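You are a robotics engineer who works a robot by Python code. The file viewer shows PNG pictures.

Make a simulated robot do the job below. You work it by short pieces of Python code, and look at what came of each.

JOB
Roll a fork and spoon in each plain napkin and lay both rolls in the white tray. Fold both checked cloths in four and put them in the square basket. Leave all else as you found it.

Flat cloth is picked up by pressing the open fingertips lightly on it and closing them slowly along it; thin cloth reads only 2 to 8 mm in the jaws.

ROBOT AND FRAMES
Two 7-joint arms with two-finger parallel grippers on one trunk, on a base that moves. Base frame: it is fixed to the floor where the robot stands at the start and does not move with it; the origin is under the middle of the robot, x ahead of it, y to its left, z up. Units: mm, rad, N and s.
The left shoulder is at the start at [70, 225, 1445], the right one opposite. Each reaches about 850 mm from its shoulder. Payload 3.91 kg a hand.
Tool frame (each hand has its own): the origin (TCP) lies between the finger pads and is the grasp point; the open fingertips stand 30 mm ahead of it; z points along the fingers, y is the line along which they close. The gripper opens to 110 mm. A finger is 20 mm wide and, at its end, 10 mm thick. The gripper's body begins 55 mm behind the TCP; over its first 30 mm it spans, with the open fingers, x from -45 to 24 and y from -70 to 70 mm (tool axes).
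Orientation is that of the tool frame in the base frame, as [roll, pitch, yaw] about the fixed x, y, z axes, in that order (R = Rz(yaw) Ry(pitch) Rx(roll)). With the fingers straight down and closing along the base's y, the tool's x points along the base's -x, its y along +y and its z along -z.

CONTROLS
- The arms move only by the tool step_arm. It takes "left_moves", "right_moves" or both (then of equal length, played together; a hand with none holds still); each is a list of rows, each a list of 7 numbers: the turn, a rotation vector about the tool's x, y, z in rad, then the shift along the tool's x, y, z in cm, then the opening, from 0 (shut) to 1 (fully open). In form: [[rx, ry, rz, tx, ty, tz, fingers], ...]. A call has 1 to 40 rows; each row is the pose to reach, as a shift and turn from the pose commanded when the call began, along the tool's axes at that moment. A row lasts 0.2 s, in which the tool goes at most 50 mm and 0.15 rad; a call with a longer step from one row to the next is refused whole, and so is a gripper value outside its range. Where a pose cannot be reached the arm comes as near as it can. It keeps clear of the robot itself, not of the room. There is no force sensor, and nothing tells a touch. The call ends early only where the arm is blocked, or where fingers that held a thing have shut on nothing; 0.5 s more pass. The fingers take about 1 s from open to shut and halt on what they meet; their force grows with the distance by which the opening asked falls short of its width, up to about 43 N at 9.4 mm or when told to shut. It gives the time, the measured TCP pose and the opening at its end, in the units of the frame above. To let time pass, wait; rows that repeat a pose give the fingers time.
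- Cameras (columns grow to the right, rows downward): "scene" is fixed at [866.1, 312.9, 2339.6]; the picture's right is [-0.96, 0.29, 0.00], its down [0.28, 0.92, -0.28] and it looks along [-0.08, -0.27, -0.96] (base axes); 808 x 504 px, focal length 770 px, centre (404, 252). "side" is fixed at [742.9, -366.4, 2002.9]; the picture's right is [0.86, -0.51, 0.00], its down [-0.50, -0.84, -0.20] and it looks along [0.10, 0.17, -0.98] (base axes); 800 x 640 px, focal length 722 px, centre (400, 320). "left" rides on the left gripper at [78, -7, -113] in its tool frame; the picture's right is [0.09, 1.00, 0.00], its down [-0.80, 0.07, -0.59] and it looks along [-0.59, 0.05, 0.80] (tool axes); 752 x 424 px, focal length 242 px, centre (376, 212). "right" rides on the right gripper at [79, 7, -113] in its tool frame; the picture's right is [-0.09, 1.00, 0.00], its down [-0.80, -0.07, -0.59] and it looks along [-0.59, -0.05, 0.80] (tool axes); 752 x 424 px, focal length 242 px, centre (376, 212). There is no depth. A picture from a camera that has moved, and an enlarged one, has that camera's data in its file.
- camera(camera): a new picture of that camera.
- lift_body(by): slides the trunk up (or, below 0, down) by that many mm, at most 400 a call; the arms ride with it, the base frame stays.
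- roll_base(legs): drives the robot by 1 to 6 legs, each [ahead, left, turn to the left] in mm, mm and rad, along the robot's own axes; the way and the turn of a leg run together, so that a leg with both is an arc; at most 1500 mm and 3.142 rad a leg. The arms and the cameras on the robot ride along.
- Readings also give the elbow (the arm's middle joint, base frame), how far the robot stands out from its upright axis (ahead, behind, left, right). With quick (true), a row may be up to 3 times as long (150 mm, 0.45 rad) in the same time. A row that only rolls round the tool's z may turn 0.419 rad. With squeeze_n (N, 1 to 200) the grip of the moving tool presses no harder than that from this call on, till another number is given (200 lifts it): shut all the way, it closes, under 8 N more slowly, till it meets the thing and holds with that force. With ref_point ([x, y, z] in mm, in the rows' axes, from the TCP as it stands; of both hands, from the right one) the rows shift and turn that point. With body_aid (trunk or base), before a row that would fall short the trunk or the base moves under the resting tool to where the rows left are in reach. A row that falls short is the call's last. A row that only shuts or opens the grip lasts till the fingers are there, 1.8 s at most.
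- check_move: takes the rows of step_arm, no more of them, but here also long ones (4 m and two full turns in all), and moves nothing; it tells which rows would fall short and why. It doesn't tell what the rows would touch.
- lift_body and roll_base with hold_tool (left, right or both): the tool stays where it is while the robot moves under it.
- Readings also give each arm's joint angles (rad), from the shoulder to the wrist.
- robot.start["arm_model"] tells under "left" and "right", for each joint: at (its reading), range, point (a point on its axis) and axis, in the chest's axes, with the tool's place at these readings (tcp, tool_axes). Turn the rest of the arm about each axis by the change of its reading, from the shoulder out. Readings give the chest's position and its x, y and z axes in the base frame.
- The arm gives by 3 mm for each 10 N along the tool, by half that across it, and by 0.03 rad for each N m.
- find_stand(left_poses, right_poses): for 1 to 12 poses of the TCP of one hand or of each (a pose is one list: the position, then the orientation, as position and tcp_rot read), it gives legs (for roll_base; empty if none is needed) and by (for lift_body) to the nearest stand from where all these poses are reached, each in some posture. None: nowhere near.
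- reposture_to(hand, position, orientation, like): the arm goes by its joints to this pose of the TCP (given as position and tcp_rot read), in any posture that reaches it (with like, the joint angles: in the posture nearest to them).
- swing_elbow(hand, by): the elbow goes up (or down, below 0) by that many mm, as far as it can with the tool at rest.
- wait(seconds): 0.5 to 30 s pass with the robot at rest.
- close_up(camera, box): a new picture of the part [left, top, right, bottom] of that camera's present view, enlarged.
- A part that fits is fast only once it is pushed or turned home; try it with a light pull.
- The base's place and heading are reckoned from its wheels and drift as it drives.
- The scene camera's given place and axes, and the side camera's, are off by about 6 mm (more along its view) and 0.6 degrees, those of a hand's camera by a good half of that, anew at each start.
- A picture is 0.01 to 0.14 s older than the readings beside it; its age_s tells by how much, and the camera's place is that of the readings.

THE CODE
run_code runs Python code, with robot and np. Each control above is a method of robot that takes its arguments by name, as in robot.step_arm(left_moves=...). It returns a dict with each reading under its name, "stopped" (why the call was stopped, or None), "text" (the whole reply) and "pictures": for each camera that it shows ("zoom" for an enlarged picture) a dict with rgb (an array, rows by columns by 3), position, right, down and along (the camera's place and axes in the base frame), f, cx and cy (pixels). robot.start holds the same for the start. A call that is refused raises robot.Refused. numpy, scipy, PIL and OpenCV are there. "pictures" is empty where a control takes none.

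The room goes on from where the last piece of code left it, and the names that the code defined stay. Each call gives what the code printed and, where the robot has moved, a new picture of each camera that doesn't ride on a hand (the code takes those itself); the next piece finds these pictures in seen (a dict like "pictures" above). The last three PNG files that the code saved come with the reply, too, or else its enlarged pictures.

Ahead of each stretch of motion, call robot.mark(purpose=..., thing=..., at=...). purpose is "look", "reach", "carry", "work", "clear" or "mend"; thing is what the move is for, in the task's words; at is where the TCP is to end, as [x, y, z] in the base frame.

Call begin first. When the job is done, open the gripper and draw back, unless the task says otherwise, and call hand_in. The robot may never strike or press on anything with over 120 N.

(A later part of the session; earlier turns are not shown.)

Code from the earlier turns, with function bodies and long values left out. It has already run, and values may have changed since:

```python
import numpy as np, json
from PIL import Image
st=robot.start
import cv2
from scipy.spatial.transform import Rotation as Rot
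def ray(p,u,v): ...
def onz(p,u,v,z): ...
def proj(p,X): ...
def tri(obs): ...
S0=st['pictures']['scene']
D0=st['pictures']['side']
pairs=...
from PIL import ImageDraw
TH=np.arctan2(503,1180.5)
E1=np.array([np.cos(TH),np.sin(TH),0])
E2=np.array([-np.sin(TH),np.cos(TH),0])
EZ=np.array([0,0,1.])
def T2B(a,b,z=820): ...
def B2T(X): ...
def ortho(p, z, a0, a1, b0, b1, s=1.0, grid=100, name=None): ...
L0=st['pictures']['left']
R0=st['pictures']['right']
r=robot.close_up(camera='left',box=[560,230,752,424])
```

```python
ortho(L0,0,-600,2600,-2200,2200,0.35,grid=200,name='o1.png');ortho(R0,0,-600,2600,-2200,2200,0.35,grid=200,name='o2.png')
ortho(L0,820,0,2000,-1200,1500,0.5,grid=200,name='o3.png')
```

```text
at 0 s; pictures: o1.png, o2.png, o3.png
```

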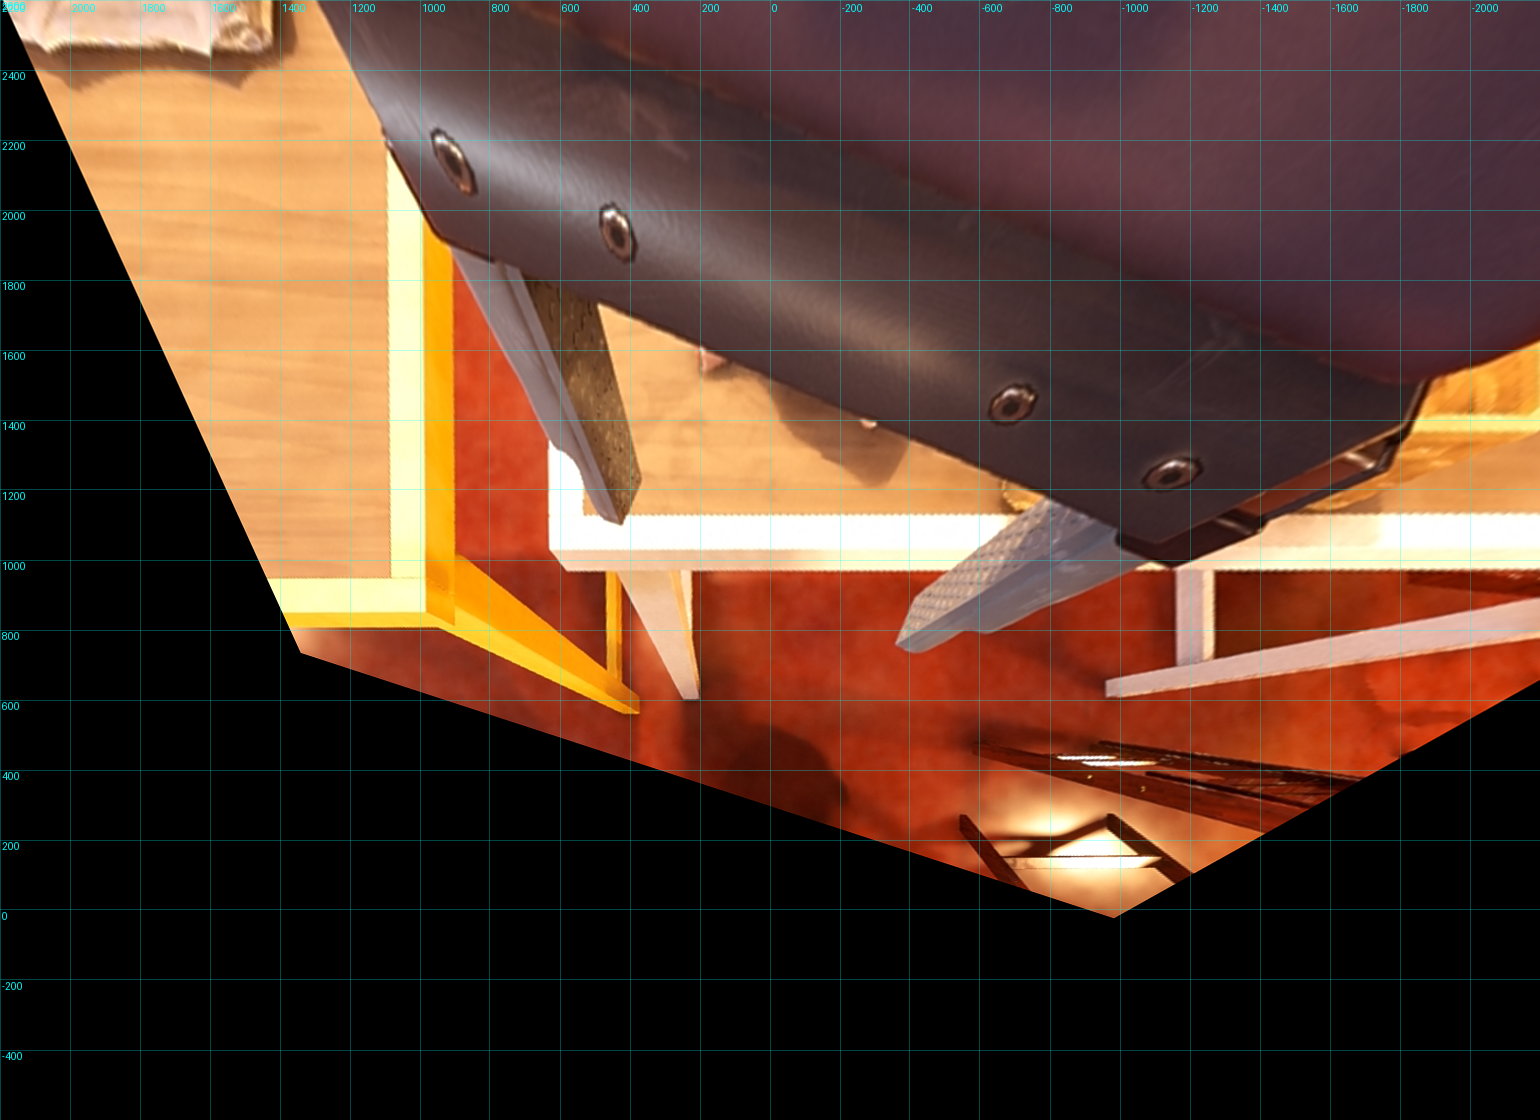

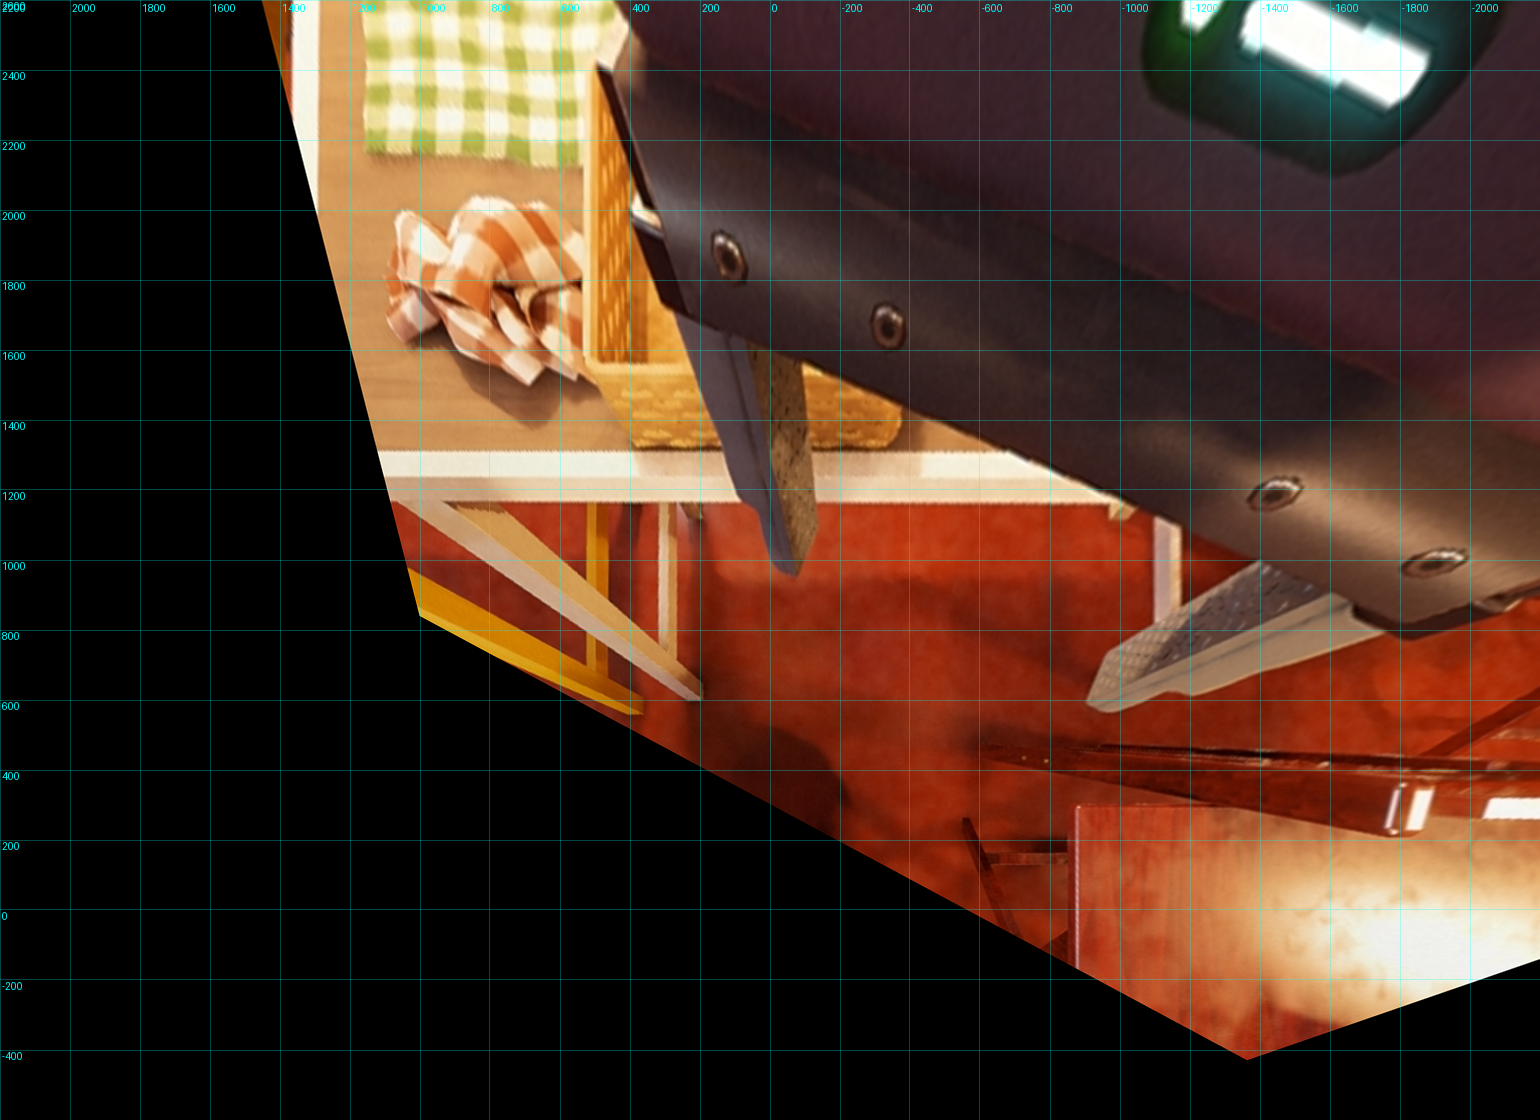

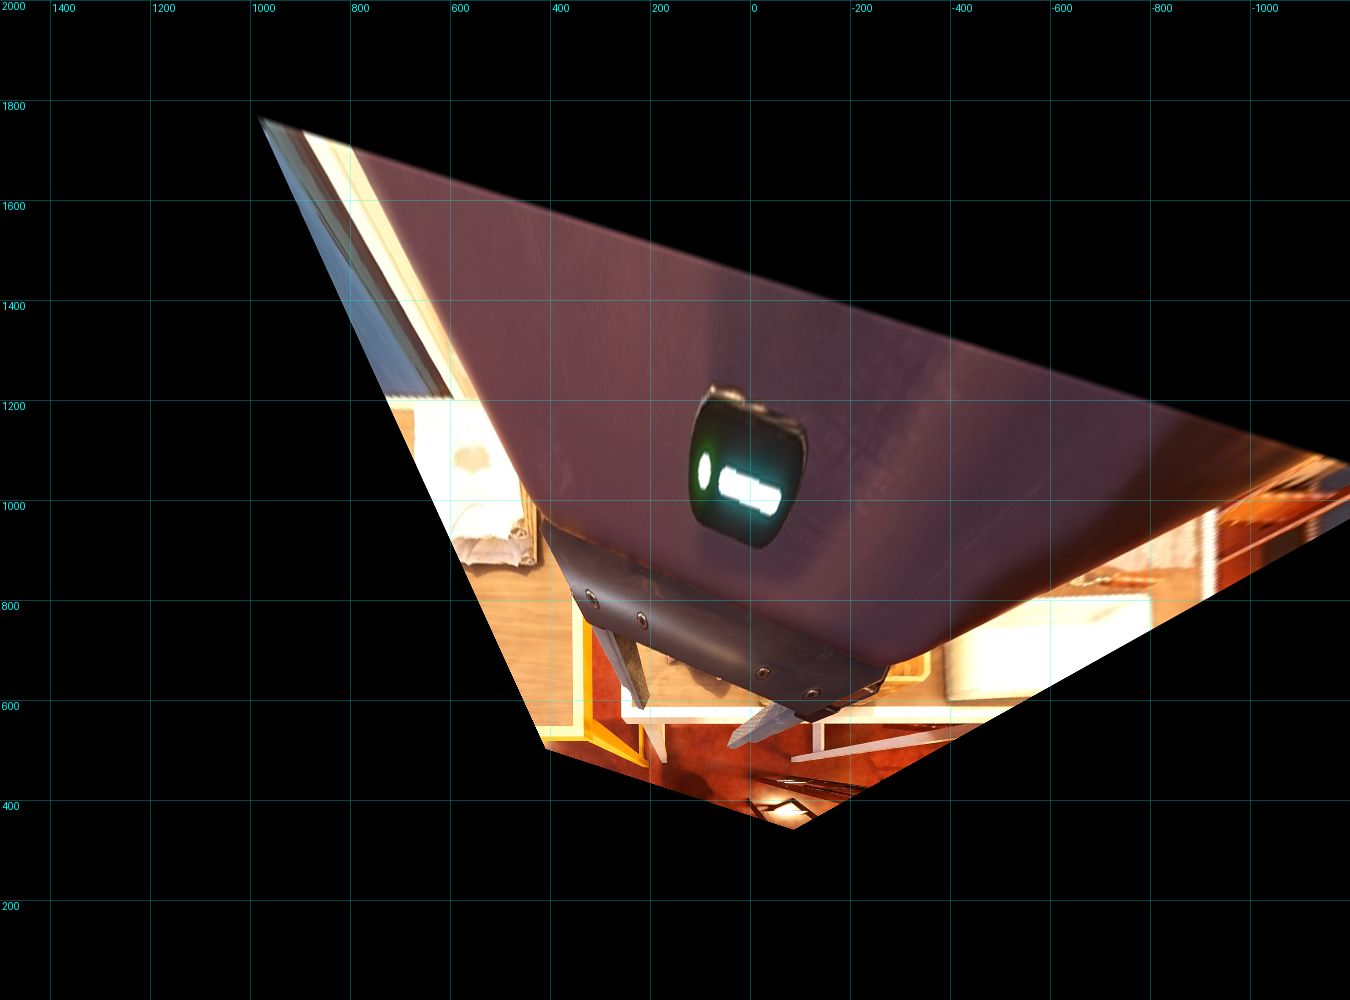

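```python
from scipy.spatial.transform import Slerp
RD=np.diag([-1.,1,-1])
def Rz(a):return Rot.from_euler('z',a,degrees=True).as_matrix()
def Ry(a):return Rot.from_euler('y',a,degrees=True).as_matrix()
def Rx(a):return Rot.from_euler('x',a,degrees=True).as_matrix()
def ORI(az,tilt=0,roll=0): return Rz(az)@Ry(-tilt)@Rx(roll)@RD
def rpy(R): return Rot.from_matrix(R).as_euler('xyz').tolist()
last=dict(st);CMD={};GR={'left':1.0,'right':1.0}
def meas(h,r=None):
    r=r or last
    return np.array(r[h+'_position'],float),Rot.from_euler('xyz',r[h+'_tcp_rot']).as_matrix()
def sync(hs=('left','right')):
    for h in hs: CMD[h]=meas(h)
sync()
def upd(r):
    for k,v in r.items():
        if k!='pictures':last[k]=v
    return r
def show():
    for h in('left','right'):
        p,R=meas(h);print(h,'pos',p,'cmd-err',p-CMD[h][0],'z',np.round(R[:,2],2).tolist(),'w',last[h+'_gripper_width'],'q',last[h+'_joint angles'],'elb',last[h+'_elbow'])
    print('t',last['time'],'base',last['robot x, y, heading'],'chest',last['chest position'],'out',last['stands out'],'stopped',last['stopped'])
def rows_of(h,poses,start=None):
    p0,R0=start or CMD[h];out=[]
    for p,R,g in poses:
        out.append(list(Rot.from_matrix(R0.T@R).as_rotvec())+list(R0.T@(p-p0)/10)+[float(np.clip(g,0,1))])
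    return [[float(x) for x in r] for r in out]
def ang(A,B):return np.linalg.norm(Rot.from_matrix(A.T@B).as_rotvec())
def interp(a,b,t):
    return (a[0]+(b[0]-a[0])*t,a[1]@Rot.from_rotvec(t*Rot.from_matrix(a[1].T@b[1]).as_rotvec()).as_matrix(),a[2]+(b[2]-a[2])*t)
def plan(W,v=40,w=0.12,smooth=0.0,ease=True):
    """W: hand -> list of (p,R,g) (None = keep), equal lengths. v may be list per segment. Returns hand->poses"""
    hs=list(W);n=len(W[hs[0]]);K={}
    for h in hs:
        k=[(CMD[h][0],CMD[h][1],GR[h])]
        for wp in W[h]:
            wp=wp or (None,None,None)
            k.append((k[-1][0] if wp[0] is None else np.array(wp[0],float),k[-1][1] if wp[1] is None else wp[1],k[-1][2] if wp[2] is None else wp[2]))
        K[h]=k
    vs=v if isinstance(v,(list,tuple)) else [v]*n
    dur=[max(0.01,max(max(np.linalg.norm(K[h][i+1][0]-K[h][i][0])/vs[i],ang(K[h][i][1],K[h][i+1][1])/w) for h in hs)) for i in range(n)]
    T=np.r_[0,np.cumsum(dur)]
    e=1.0 if (ease and T[-1]>2) else 0
    N=int(np.ceil(T[-1]+e*1.0-1e-6));N=max(N,1)
    sp=np.ones(N)
    if e: sp[0]=.55;sp[-1]=.45
    ts=np.cumsum(sp)/sp.sum()*T[-1]
    def at(h,t):
        t=min(max(t,0),T[-1]);i=min(np.searchsorted(T,t,side='right')-1,n-1)
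        return interp(K[h][i],K[h][i+1],(t-T[i])/dur[i])
    out={}
    for h in hs:
        P=[]
        for t in ts:
            p,R,g=at(h,t)
            s=min(smooth,t,T[-1]-t)
            if s>0: p=np.mean([at(h,t+d)[0] for d in np.linspace(-s,s,7)],0)
            P.append((p,R,g))
        out[h]=P
    return out
def check(P):
    n=len(next(iter(P.values())));idx=list(range(n)) if n<=40 else [int(round(x)) for x in np.linspace(0,n-1,40)]
    r=robot.check_move(**{h+'_moves':rows_of(h,[P[h][i] for i in idx]) for h in P});print(n,'rows:',r['text']);return r
def play(P,**kw):
    n=len(next(iter(P.values())));i=0
    while i<n:
        j=min(n,i+40)
        r=upd(robot.step_arm(**{h+'_moves':rows_of(h,P[h][i:j]) for h in P},**kw))
        for h in P: CMD[h]=(P[h][j-1][0].copy(),P[h][j-1][1].copy());GR[h]=P[h][j-1][2]
        if r['stopped']:
            print('STOPPED',r['text']);sync(list(P));return r
        for h in P:
            e=np.linalg.norm(meas(h)[0]-CMD[h][0])
            if e>8: print('OFF',h,e,r['text']);sync([h]);return r
        i=j
    return r
def cam(c):
    r=robot.camera(camera=c);return r['pictures'][c]
def save(p,name,s=2,flip=False):
    I=Image.fromarray(p['rgb']);I=I.resize((int(I.width*s),int(I.height*s)),Image.LANCZOS)
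    if flip:I=I.rotate(180)
    I.save(name)
X,e=tri([(S0,470,80),(D0,278,586)]);print('chair top',X,B2T(X),e)
X,e=tri([(S0,504,153),(D0,228,520)]);print('dining corner',X,B2T(X),e)
P=plan({'left':[([330,380,1300],ORI(70,32),1)],'right':[([300,-360,1300],ORI(-70,32),1)]})
check(P)
```

```text
chair top [ 498.2 -420.3  885.8] [ 293.6 -581.9  885.8] [3.4, 3.4]
dining corner [ 449.1 -292.1  753.1] [ 298.6 -444.8  753.1] [2.9, 2.9]
13 rows: left hand would fall short: row 10, 11, 12, 13 (row 10: joint 6 at its end (1 is at the shoulder); short by 30.0 mm and 0.105 rad; the last pose is in reach with the trunk moved by -50.0 mm; with body_aid the robot looks for a place from which the rows are in reach)
right hand would fall short: row 5, 6, 7, 8, 9, 10, 11, 12, 13 (row 5: joint 6 at its end (1 is at the shoulder); short by 7.0 mm and 0.017 rad; no clear posture reaches the last pose from here; it does with the base 0.0 mm ahead and 100.0 to the left; it does with the tool turned by [-0.07, 0.209, -0.14] rad about the base axes; with body_aid the robot looks for a place from which the rows are in reach)
at 0 s; pictures: scene, side
```

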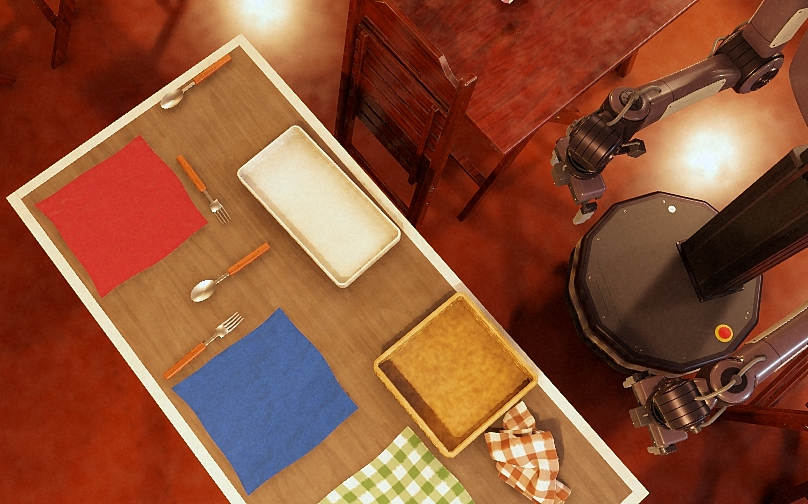

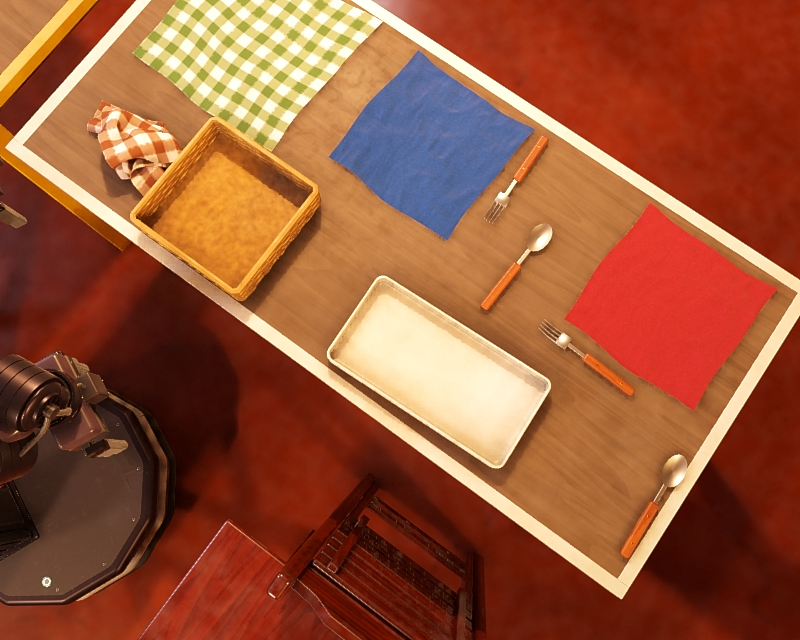

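```python
P=plan({'left':[([330,520,1280],ORI(68,38),1)],'right':[([330,-520,1280],ORI(-68,38),1)]})
r=check(P)
```

```text
14 rows: every row is in reach
at 0 s; pictures: scene, side
```

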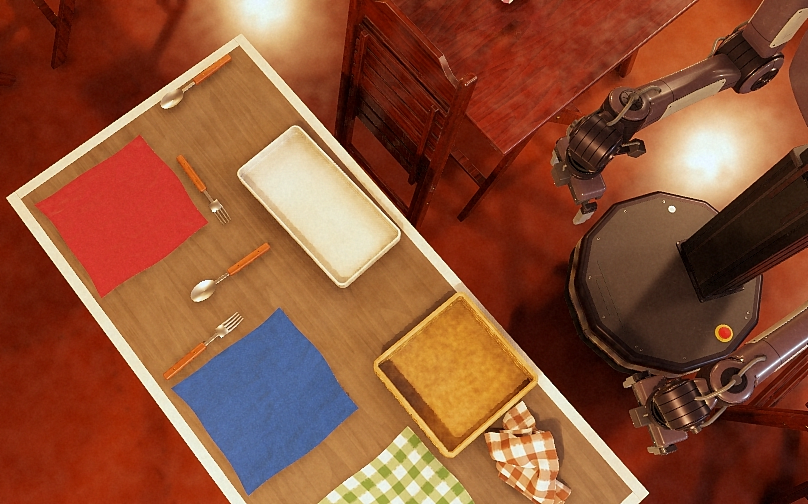

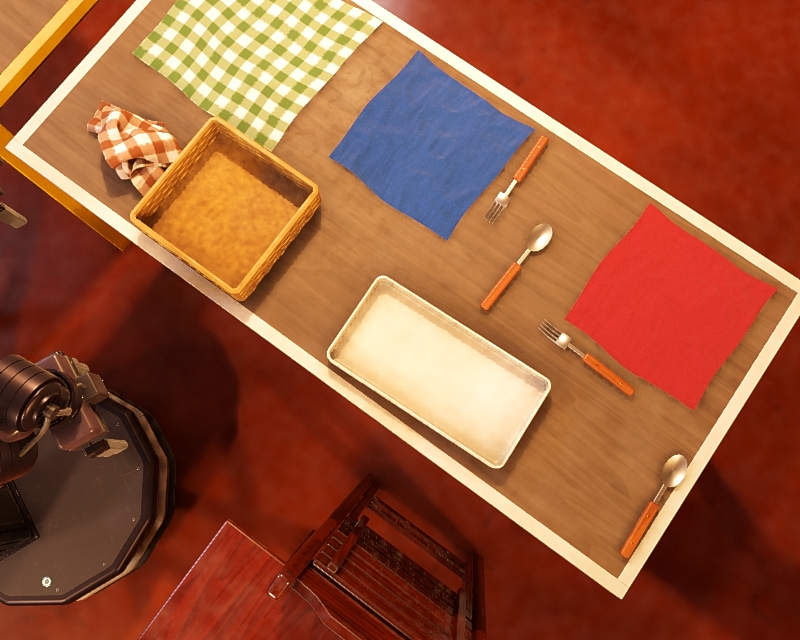

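```python
robot.mark(purpose='look',thing='way round the table',at=[330,520,1280])
play(P);show()
L1=cam('left');R1=cam('right')
save(L1,'l.png',2,True);save(R1,'r.png',2,True)
```

```text
left pos [ 328.7  519.2 1280.3] cmd-err [-1.3 -0.8  0.3] z [0.23, 0.57, -0.79] w 110.0 q [-0.049, 0.251, 0.756, 2.396, -0.202, -1.946, 0.654] elb [71.0, 313.0, 1158.0]
right pos [ 328.3 -521.2 1280. ] cmd-err [-1.7 -1.2  0. ] z [0.23, -0.57, -0.79] w 110.0 q [-0.091, 0.291, 0.735, 2.395, -0.103, -1.937, 0.618] elb [59.0, -324.0, 1162.0]
t 4.3 base [1.5, 1.8, 0.001] chest [2.9, -0.1, 1445.1] out [400.0, 260.0, 570.0, 570.0] stopped None
at 4 s; pictures: scene, side, l.png, r.png
```

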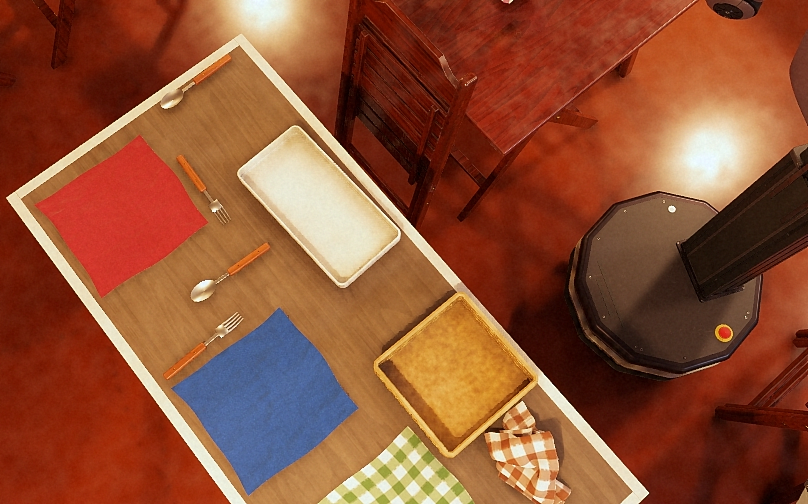

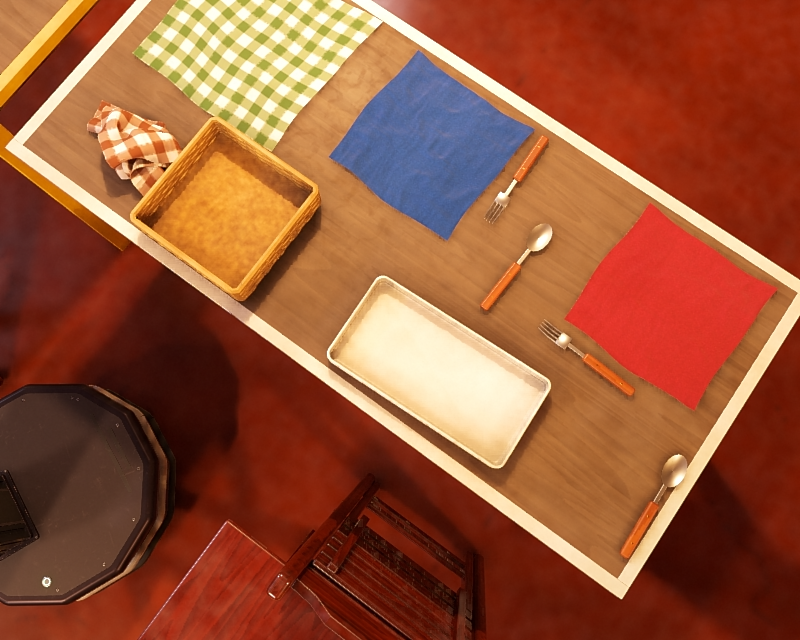

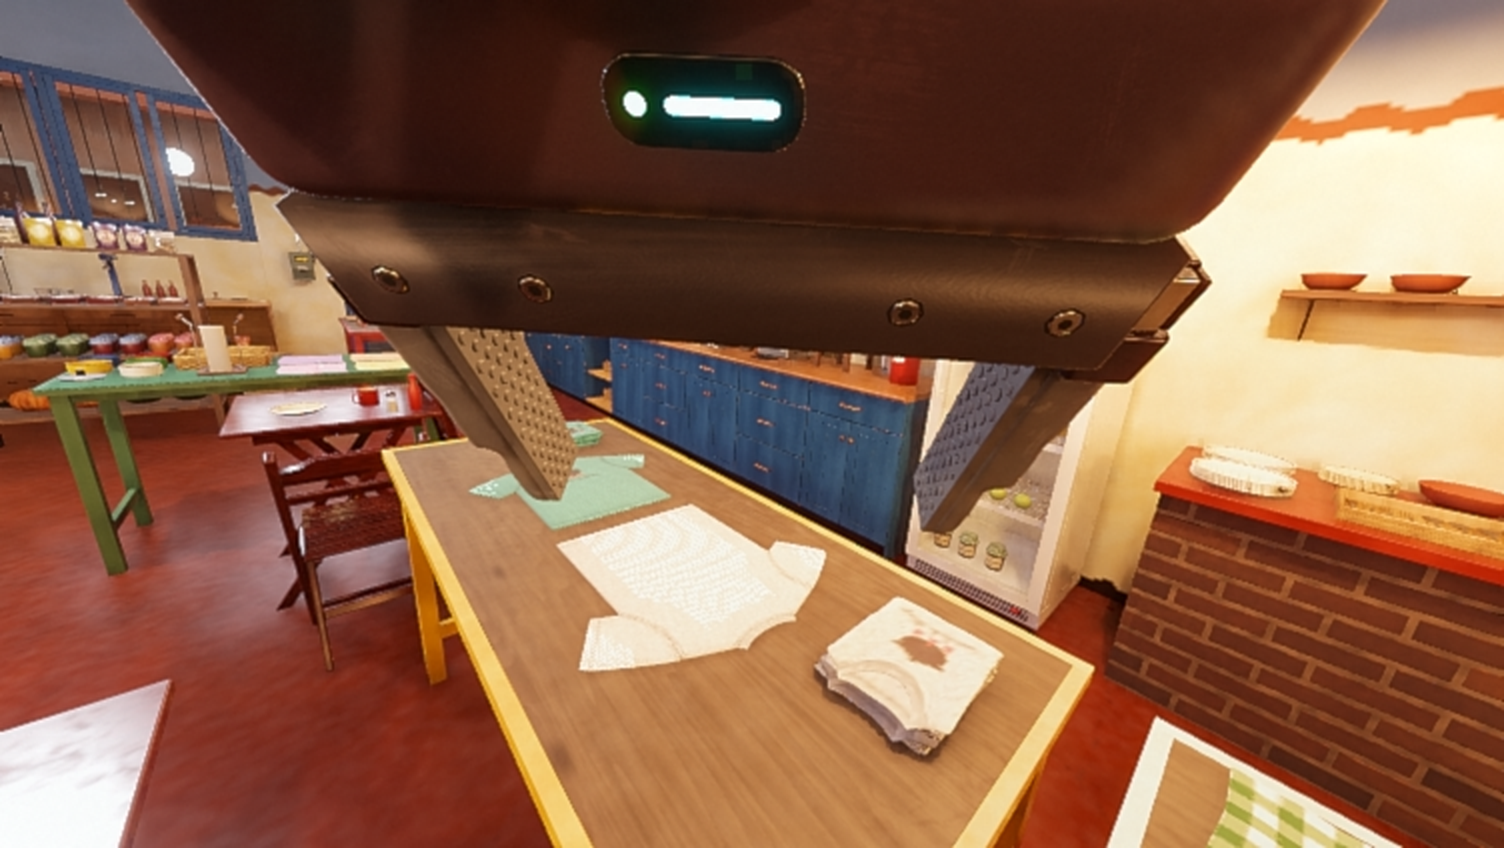

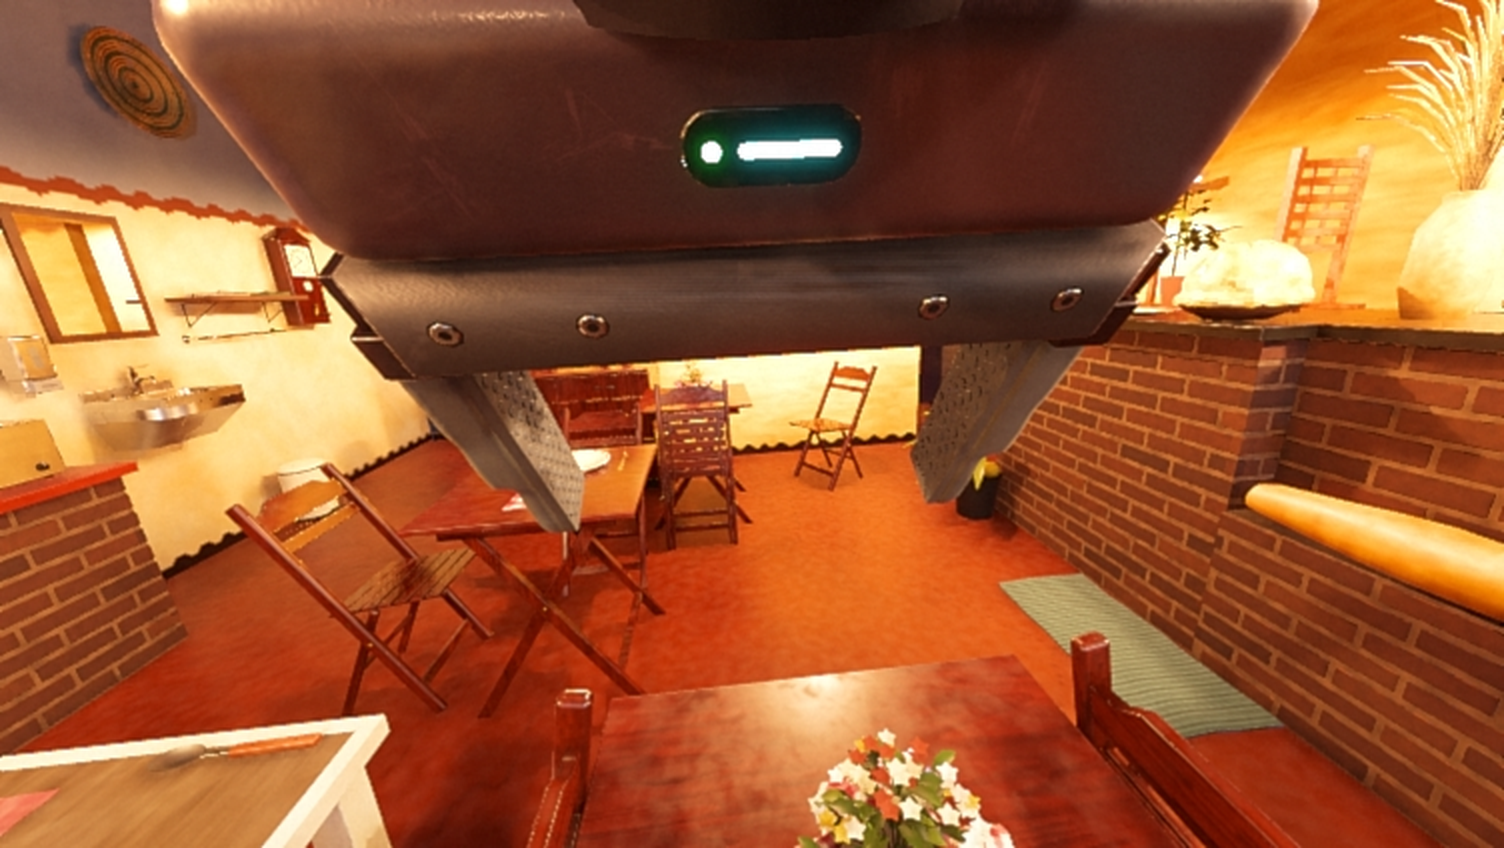

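```python
ortho(R1,0,-1600,2600,-3600,0,0.35,grid=200,name='o1.png');ortho(L1,0,-1600,2600,0,4000,0.35,grid=200,name='o2.png')
def fl(p,U,V,z=0): return B2T(onz(p,752-U/2,424-V/2,z))
for n,U,V,z in [('tab corner',387,715,820),('din far-left',608,698,750),('din far-right',1016,655,750),('chair1 top',575,692,886),('chair2 top',1088,636,886),
 ('chair3 footA',443,712,0),('chair3 footB',492,637,0),('chair3 top',234,510,886),('chair3 top2',328,466,886),('t2 footA',483,716,0),('t2 corner',400,533,750),('t2 corner2',638,513,750),('t2 foot',662,612,0),
 ('counter foot',187,636,0),('counter top',135,463,900),('wall foot',1283,728,0),('wall foot2',1082,572,0),('wall foot3',1440,846,0),('mat',1000,583,0),('mat2',1185,737,0)]:
    print(n,fl(R1,U,V,z))
for n,U,V,z in [('y far corner',1093,665,820),('y end1',383,450,820),('y end2',610,418,820),('tab corner',1155,717,820),('chair foot',330,668,0),('chair foot',280,608,0),('din3',172,680,750),('green foot',115,573,0),('counter foot',1107,675,0),('fridge',1040,632,0),('fridge',905,567,0),('blue',620,420,0),('dintab',220,433,750)]:
    print(n,fl(L1,U,V,z))
```

```text
tab corner [  559.2 -1018.1   820. ]
din far-left [  300.3 -1077.9   750. ]
din far-right [ -326.3 -1070.1   750. ]
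chair1 top [ 294.6 -949.3  886. ]
chair2 top [-326.6 -945.6  886. ]
chair3 footA [ 1107.8 -1888.      0. ]
chair3 footB [ 1099.6 -2256.8     0. ]
chair3 top [ 1258.6 -1630.1   886. ]
chair3 top2 [ 1262.  -1929.9   886. ]
t2 footA [  960.9 -1851.1     0. ]
t2 corner [  966.4 -1715.7   750. ]
t2 corner2 [  342.2 -1708.3   750. ]
t2 foot [  409.2 -2305.3     0. ]
counter foot [ 2480.7 -2480.5     0. ]
counter top [ 1942.3 -2082.3   900. ]
wall foot [-1466.5 -1465.5     0. ]
wall foot2 [-1485. -2280.     0.]
wall foot3 [-1470.  -1151.8     0. ]
mat [-1086.3 -2262.7     0. ]
mat2 [-1170.7 -1476.7     0. ]
y far corner [1196.3  343.6  820. ]
y end1 [ 507.2 1894.8  820. ]
y end2 [1189.1 1895.9  820. ]
tab corner [1154.2  264.2  820. ]
chair foot [ 286.6 2164.5    0. ]
chair foot [ 150.3 2664.1    0. ]
din3 [ 196.1 1178.9  750. ]
green foot [-377.1 3351.4    0. ]
counter foot [2450.9  445.2    0. ]
fridge [2507.3  695.8    0. ]
fridge [2479.6 1317.9    0. ]
blue [2499.  4470.3    0. ]
dintab [ 121.3 2577.2  750. ]
at 4 s; pictures: o1.png, o2.png
```

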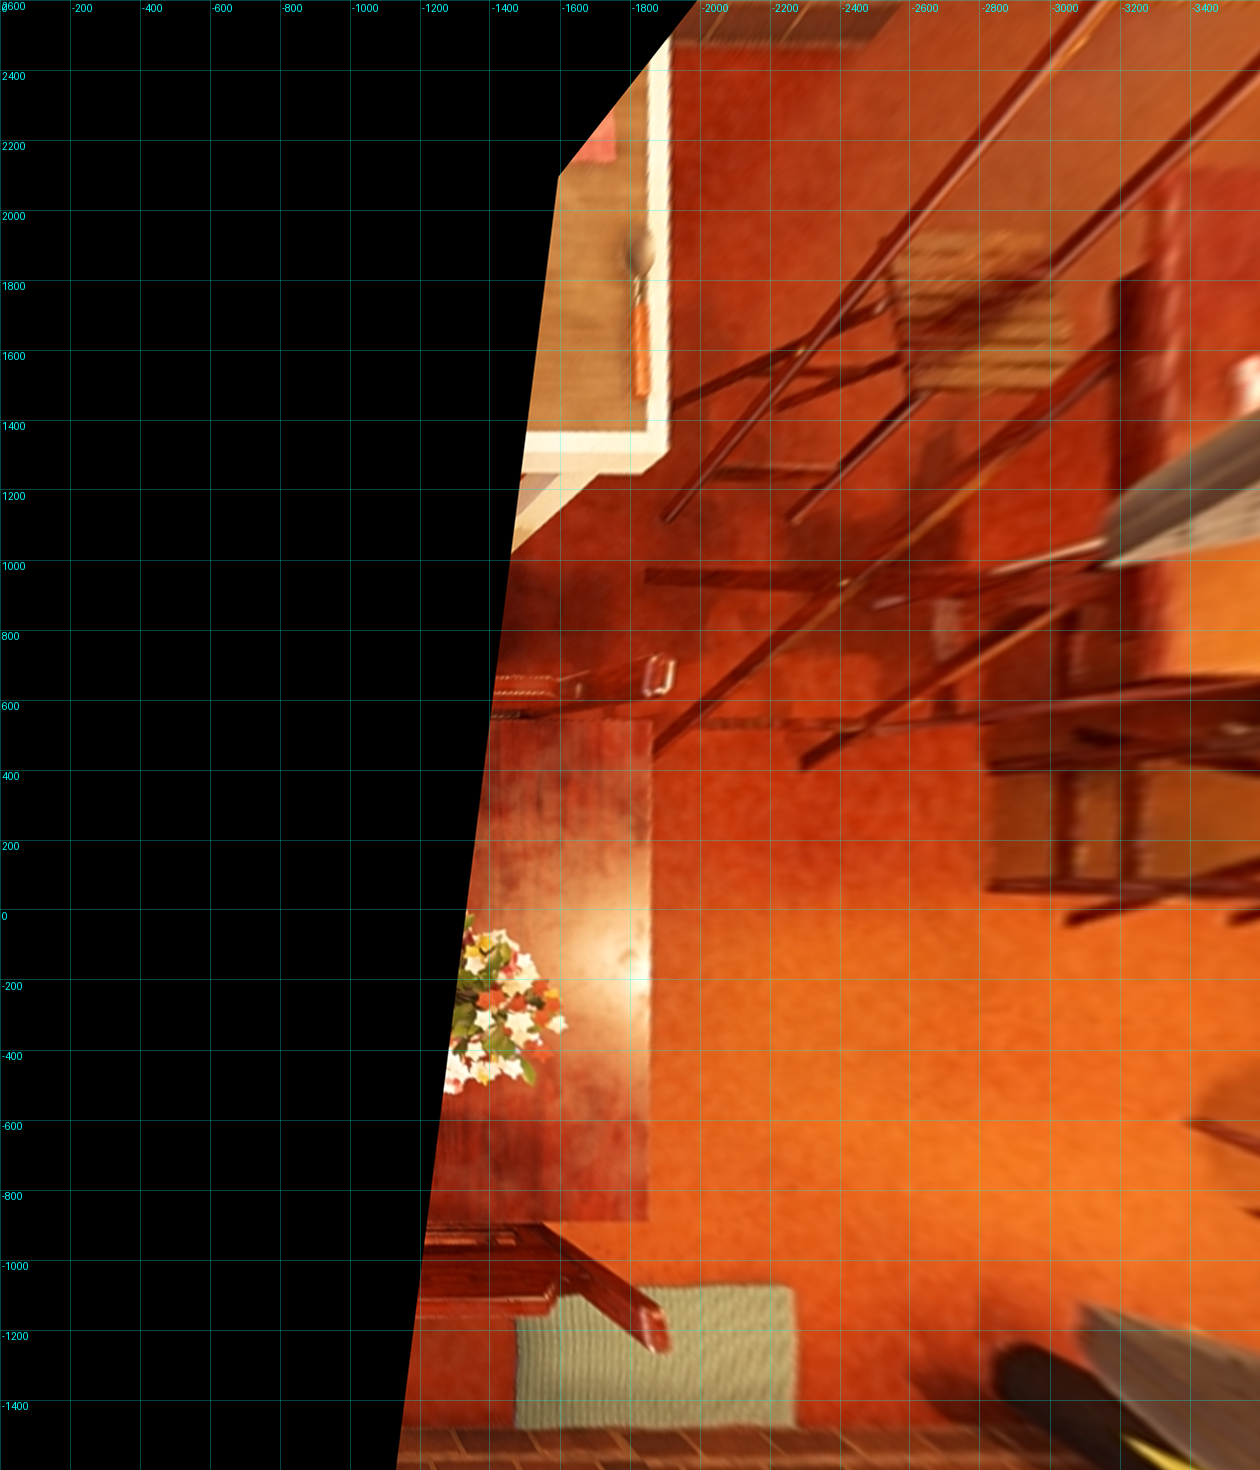

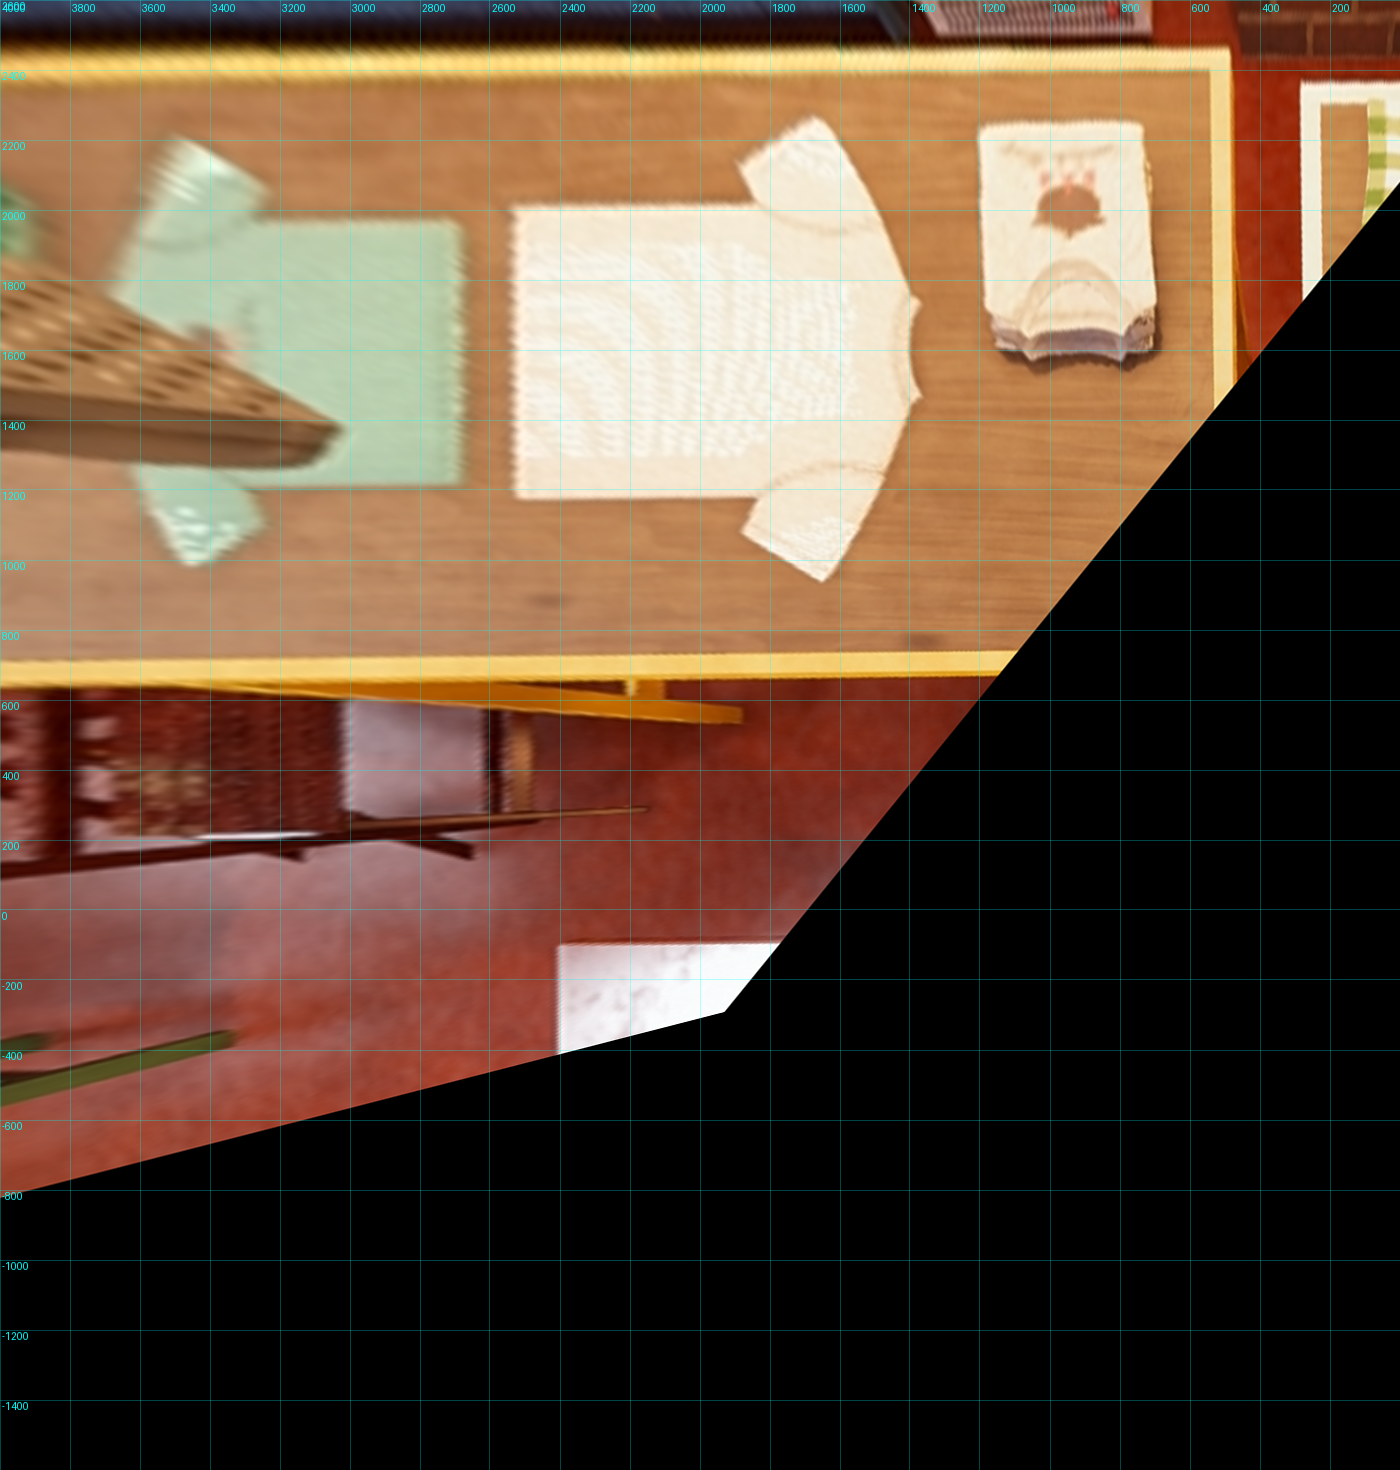

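```python
def base():
    x,y,h=last['robot x, y, heading'];t=B2T([x,y,0]);return t[0],t[1],np.degrees(h-TH)
def legs_to(pts):
    """pts: list of (a,b,heading_deg table frame); straight legs if heading is unchanged, else an arc that ends there"""
    a,b,h=base();out=[]
    for A,B,H in pts:
        dh=np.radians((H-h+180)%360-180);hh=np.radians(h)
        d=np.array([A-a,B-b]);loc=np.array([d[0]*np.cos(hh)+d[1]*np.sin(hh),-d[0]*np.sin(hh)+d[1]*np.cos(hh)])
        if abs(dh)>1e-3:
            V=np.array([[np.sin(dh),-(1-np.cos(dh))],[1-np.cos(dh),np.sin(dh)]])/dh
            loc=np.linalg.solve(V,loc)
        out.append([float(loc[0]),float(loc[1]),float(dh)]);a,b,h=A,B,H
    return out
def drive(pts,**kw):
    L=legs_to(pts);print('legs',np.round(L,2).tolist())
    r=upd(robot.roll_base(legs=L,**kw));sync();print('base',np.round(base(),1),r['stopped']);return r
robot.mark(purpose='reach',thing='work side of the table',at=T2B(1100,-800,1000).tolist())
a,b,h=base()
drive([(a,b,-90)]);show()
L2=cam('left');R2=cam('right')
save(R2,'r.png',2,True);ortho(R2,0,-1800,400,-2000,1400,0.35,grid=200,name='o1.png')
```

```text
legs [[0.0, 0.0, -1.17]]
base [  1.    0.6 -89.8] None
left pos [ 606.2  -98.3 1280.7] cmd-err [0. 0. 0.] z [0.61, 0.01, -0.79] w 110.0 q [-0.049, 0.253, 0.754, 2.396, -0.202, -1.946, 0.656] elb [316.0, 58.0, 1158.0]
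right pos [-350.3 -507.  1279.8] cmd-err [0. 0. 0.] z [-0.43, -0.44, -0.79] w 110.0 q [-0.091, 0.291, 0.737, 2.395, -0.103, -1.937, 0.616] elb [-275.0, -182.0, 1162.0]
t 7.5 base [0.7, 1.0, -1.165] chest [0.8, -2.7, 1445.1] out [400.0, 260.0, 570.0, 570.0] stopped None
at 8 s; pictures: scene, side, r.png, o1.png
```

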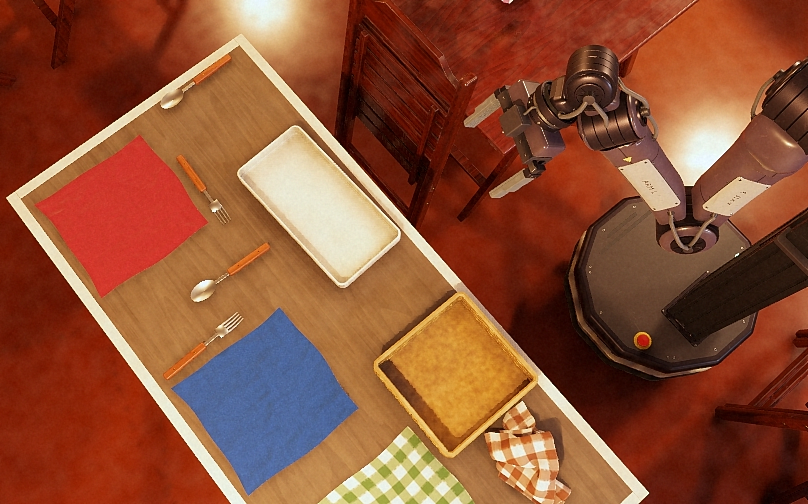

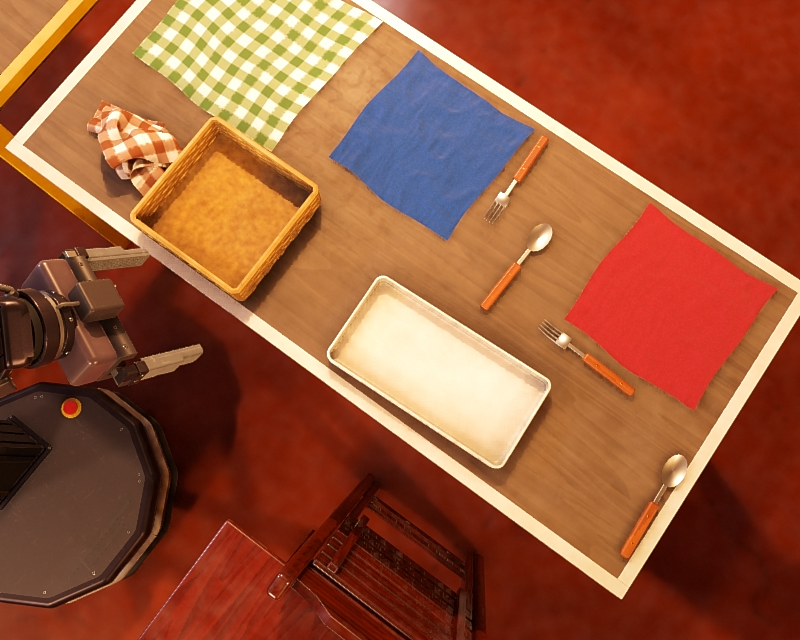

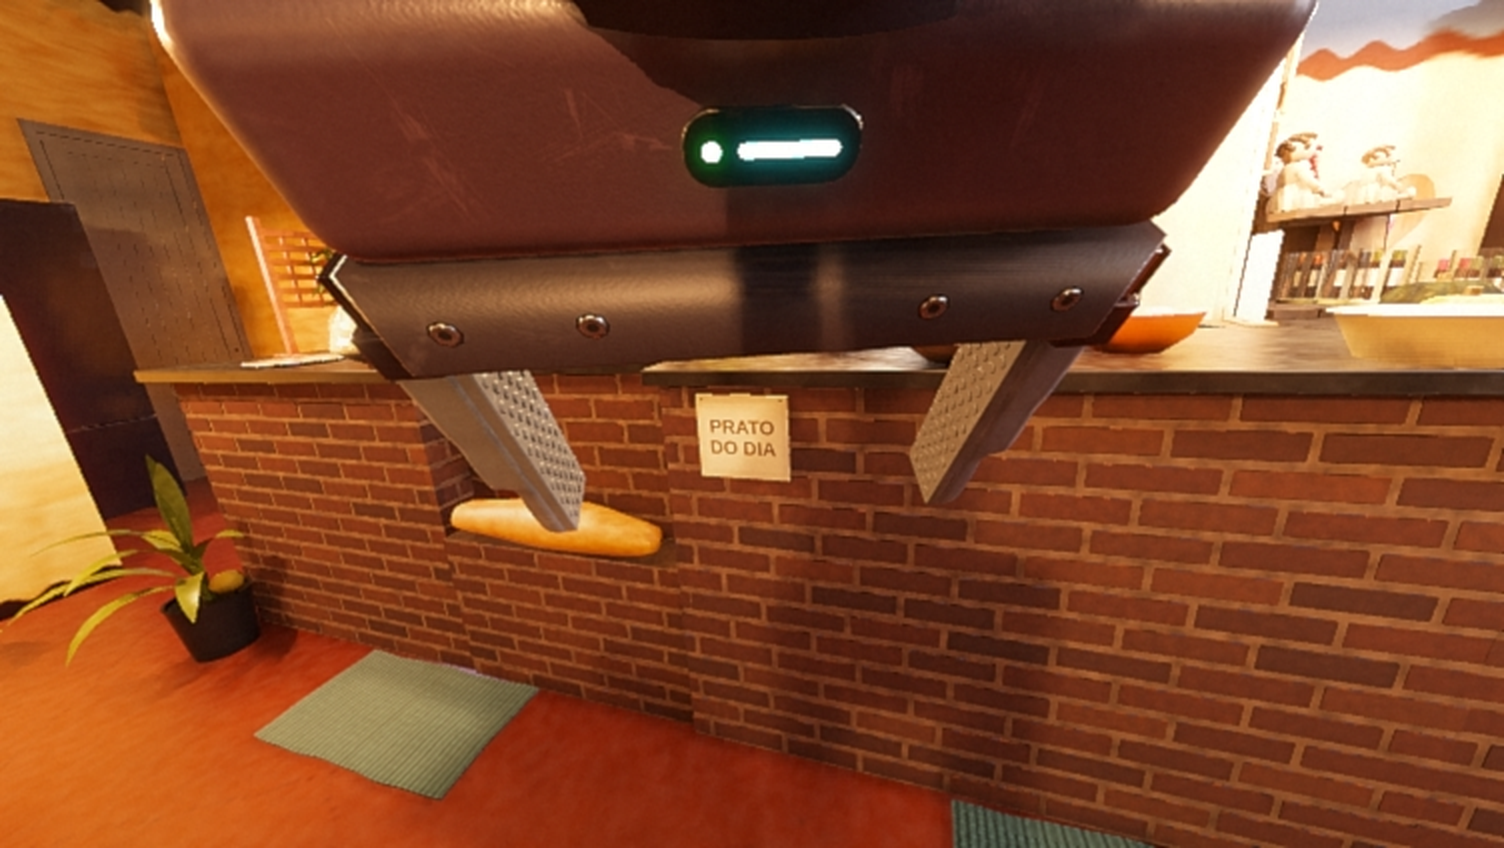

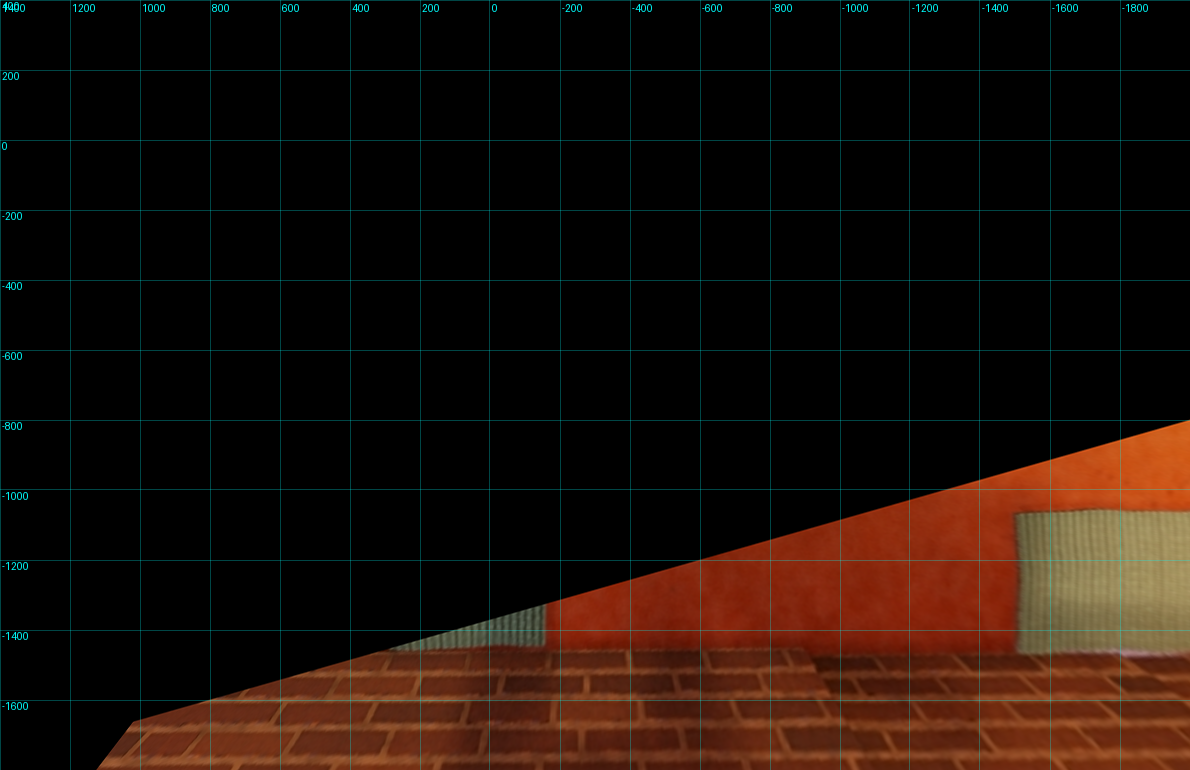

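```python
def RB(x,y,z):
    X,Y,h=last['robot x, y, heading'];c,s=np.cos(h),np.sin(h);return np.array([X+c*x-s*y,Y+s*x+c*y,z])
def HD():return np.degrees(last['robot x, y, heading'][2])
P=plan({'left':[(RB(350,330,1120),ORI(HD()+80,12),1)],'right':[(RB(350,-330,1120),ORI(HD()-88,12),1)]})
r=check(P)
if 'every row' in r['text']:
    robot.mark(purpose='look',thing='floor of the aisle',at=RB(350,-330,1120).tolist())
    play(P);show()
    L2=cam('left');R2=cam('right')
    save(R2,'r.png',2,True);ortho(R2,0,-1800,400,-2000,1400,0.35,grid=200,name='o1.png')
```

```text
8 rows: left hand would fall short: row 4, 5, 6, 7 (row 4: joint 6 at its end (1 is at the shoulder); short by 31.0 mm and 0.07 rad; another posture of the arm reaches the last pose; with body_aid the robot looks for a place from which the rows are in reach)
right hand would fall short: row 3, 4, 5, 6, 7, 8 (row 3: joint 6 at its end (1 is at the shoulder); short by 14.0 mm and 0.035 rad; another posture of the arm reaches the last pose; with body_aid the robot looks for a place from which the rows are in reach)
at 8 s; pictures: scene, side
```

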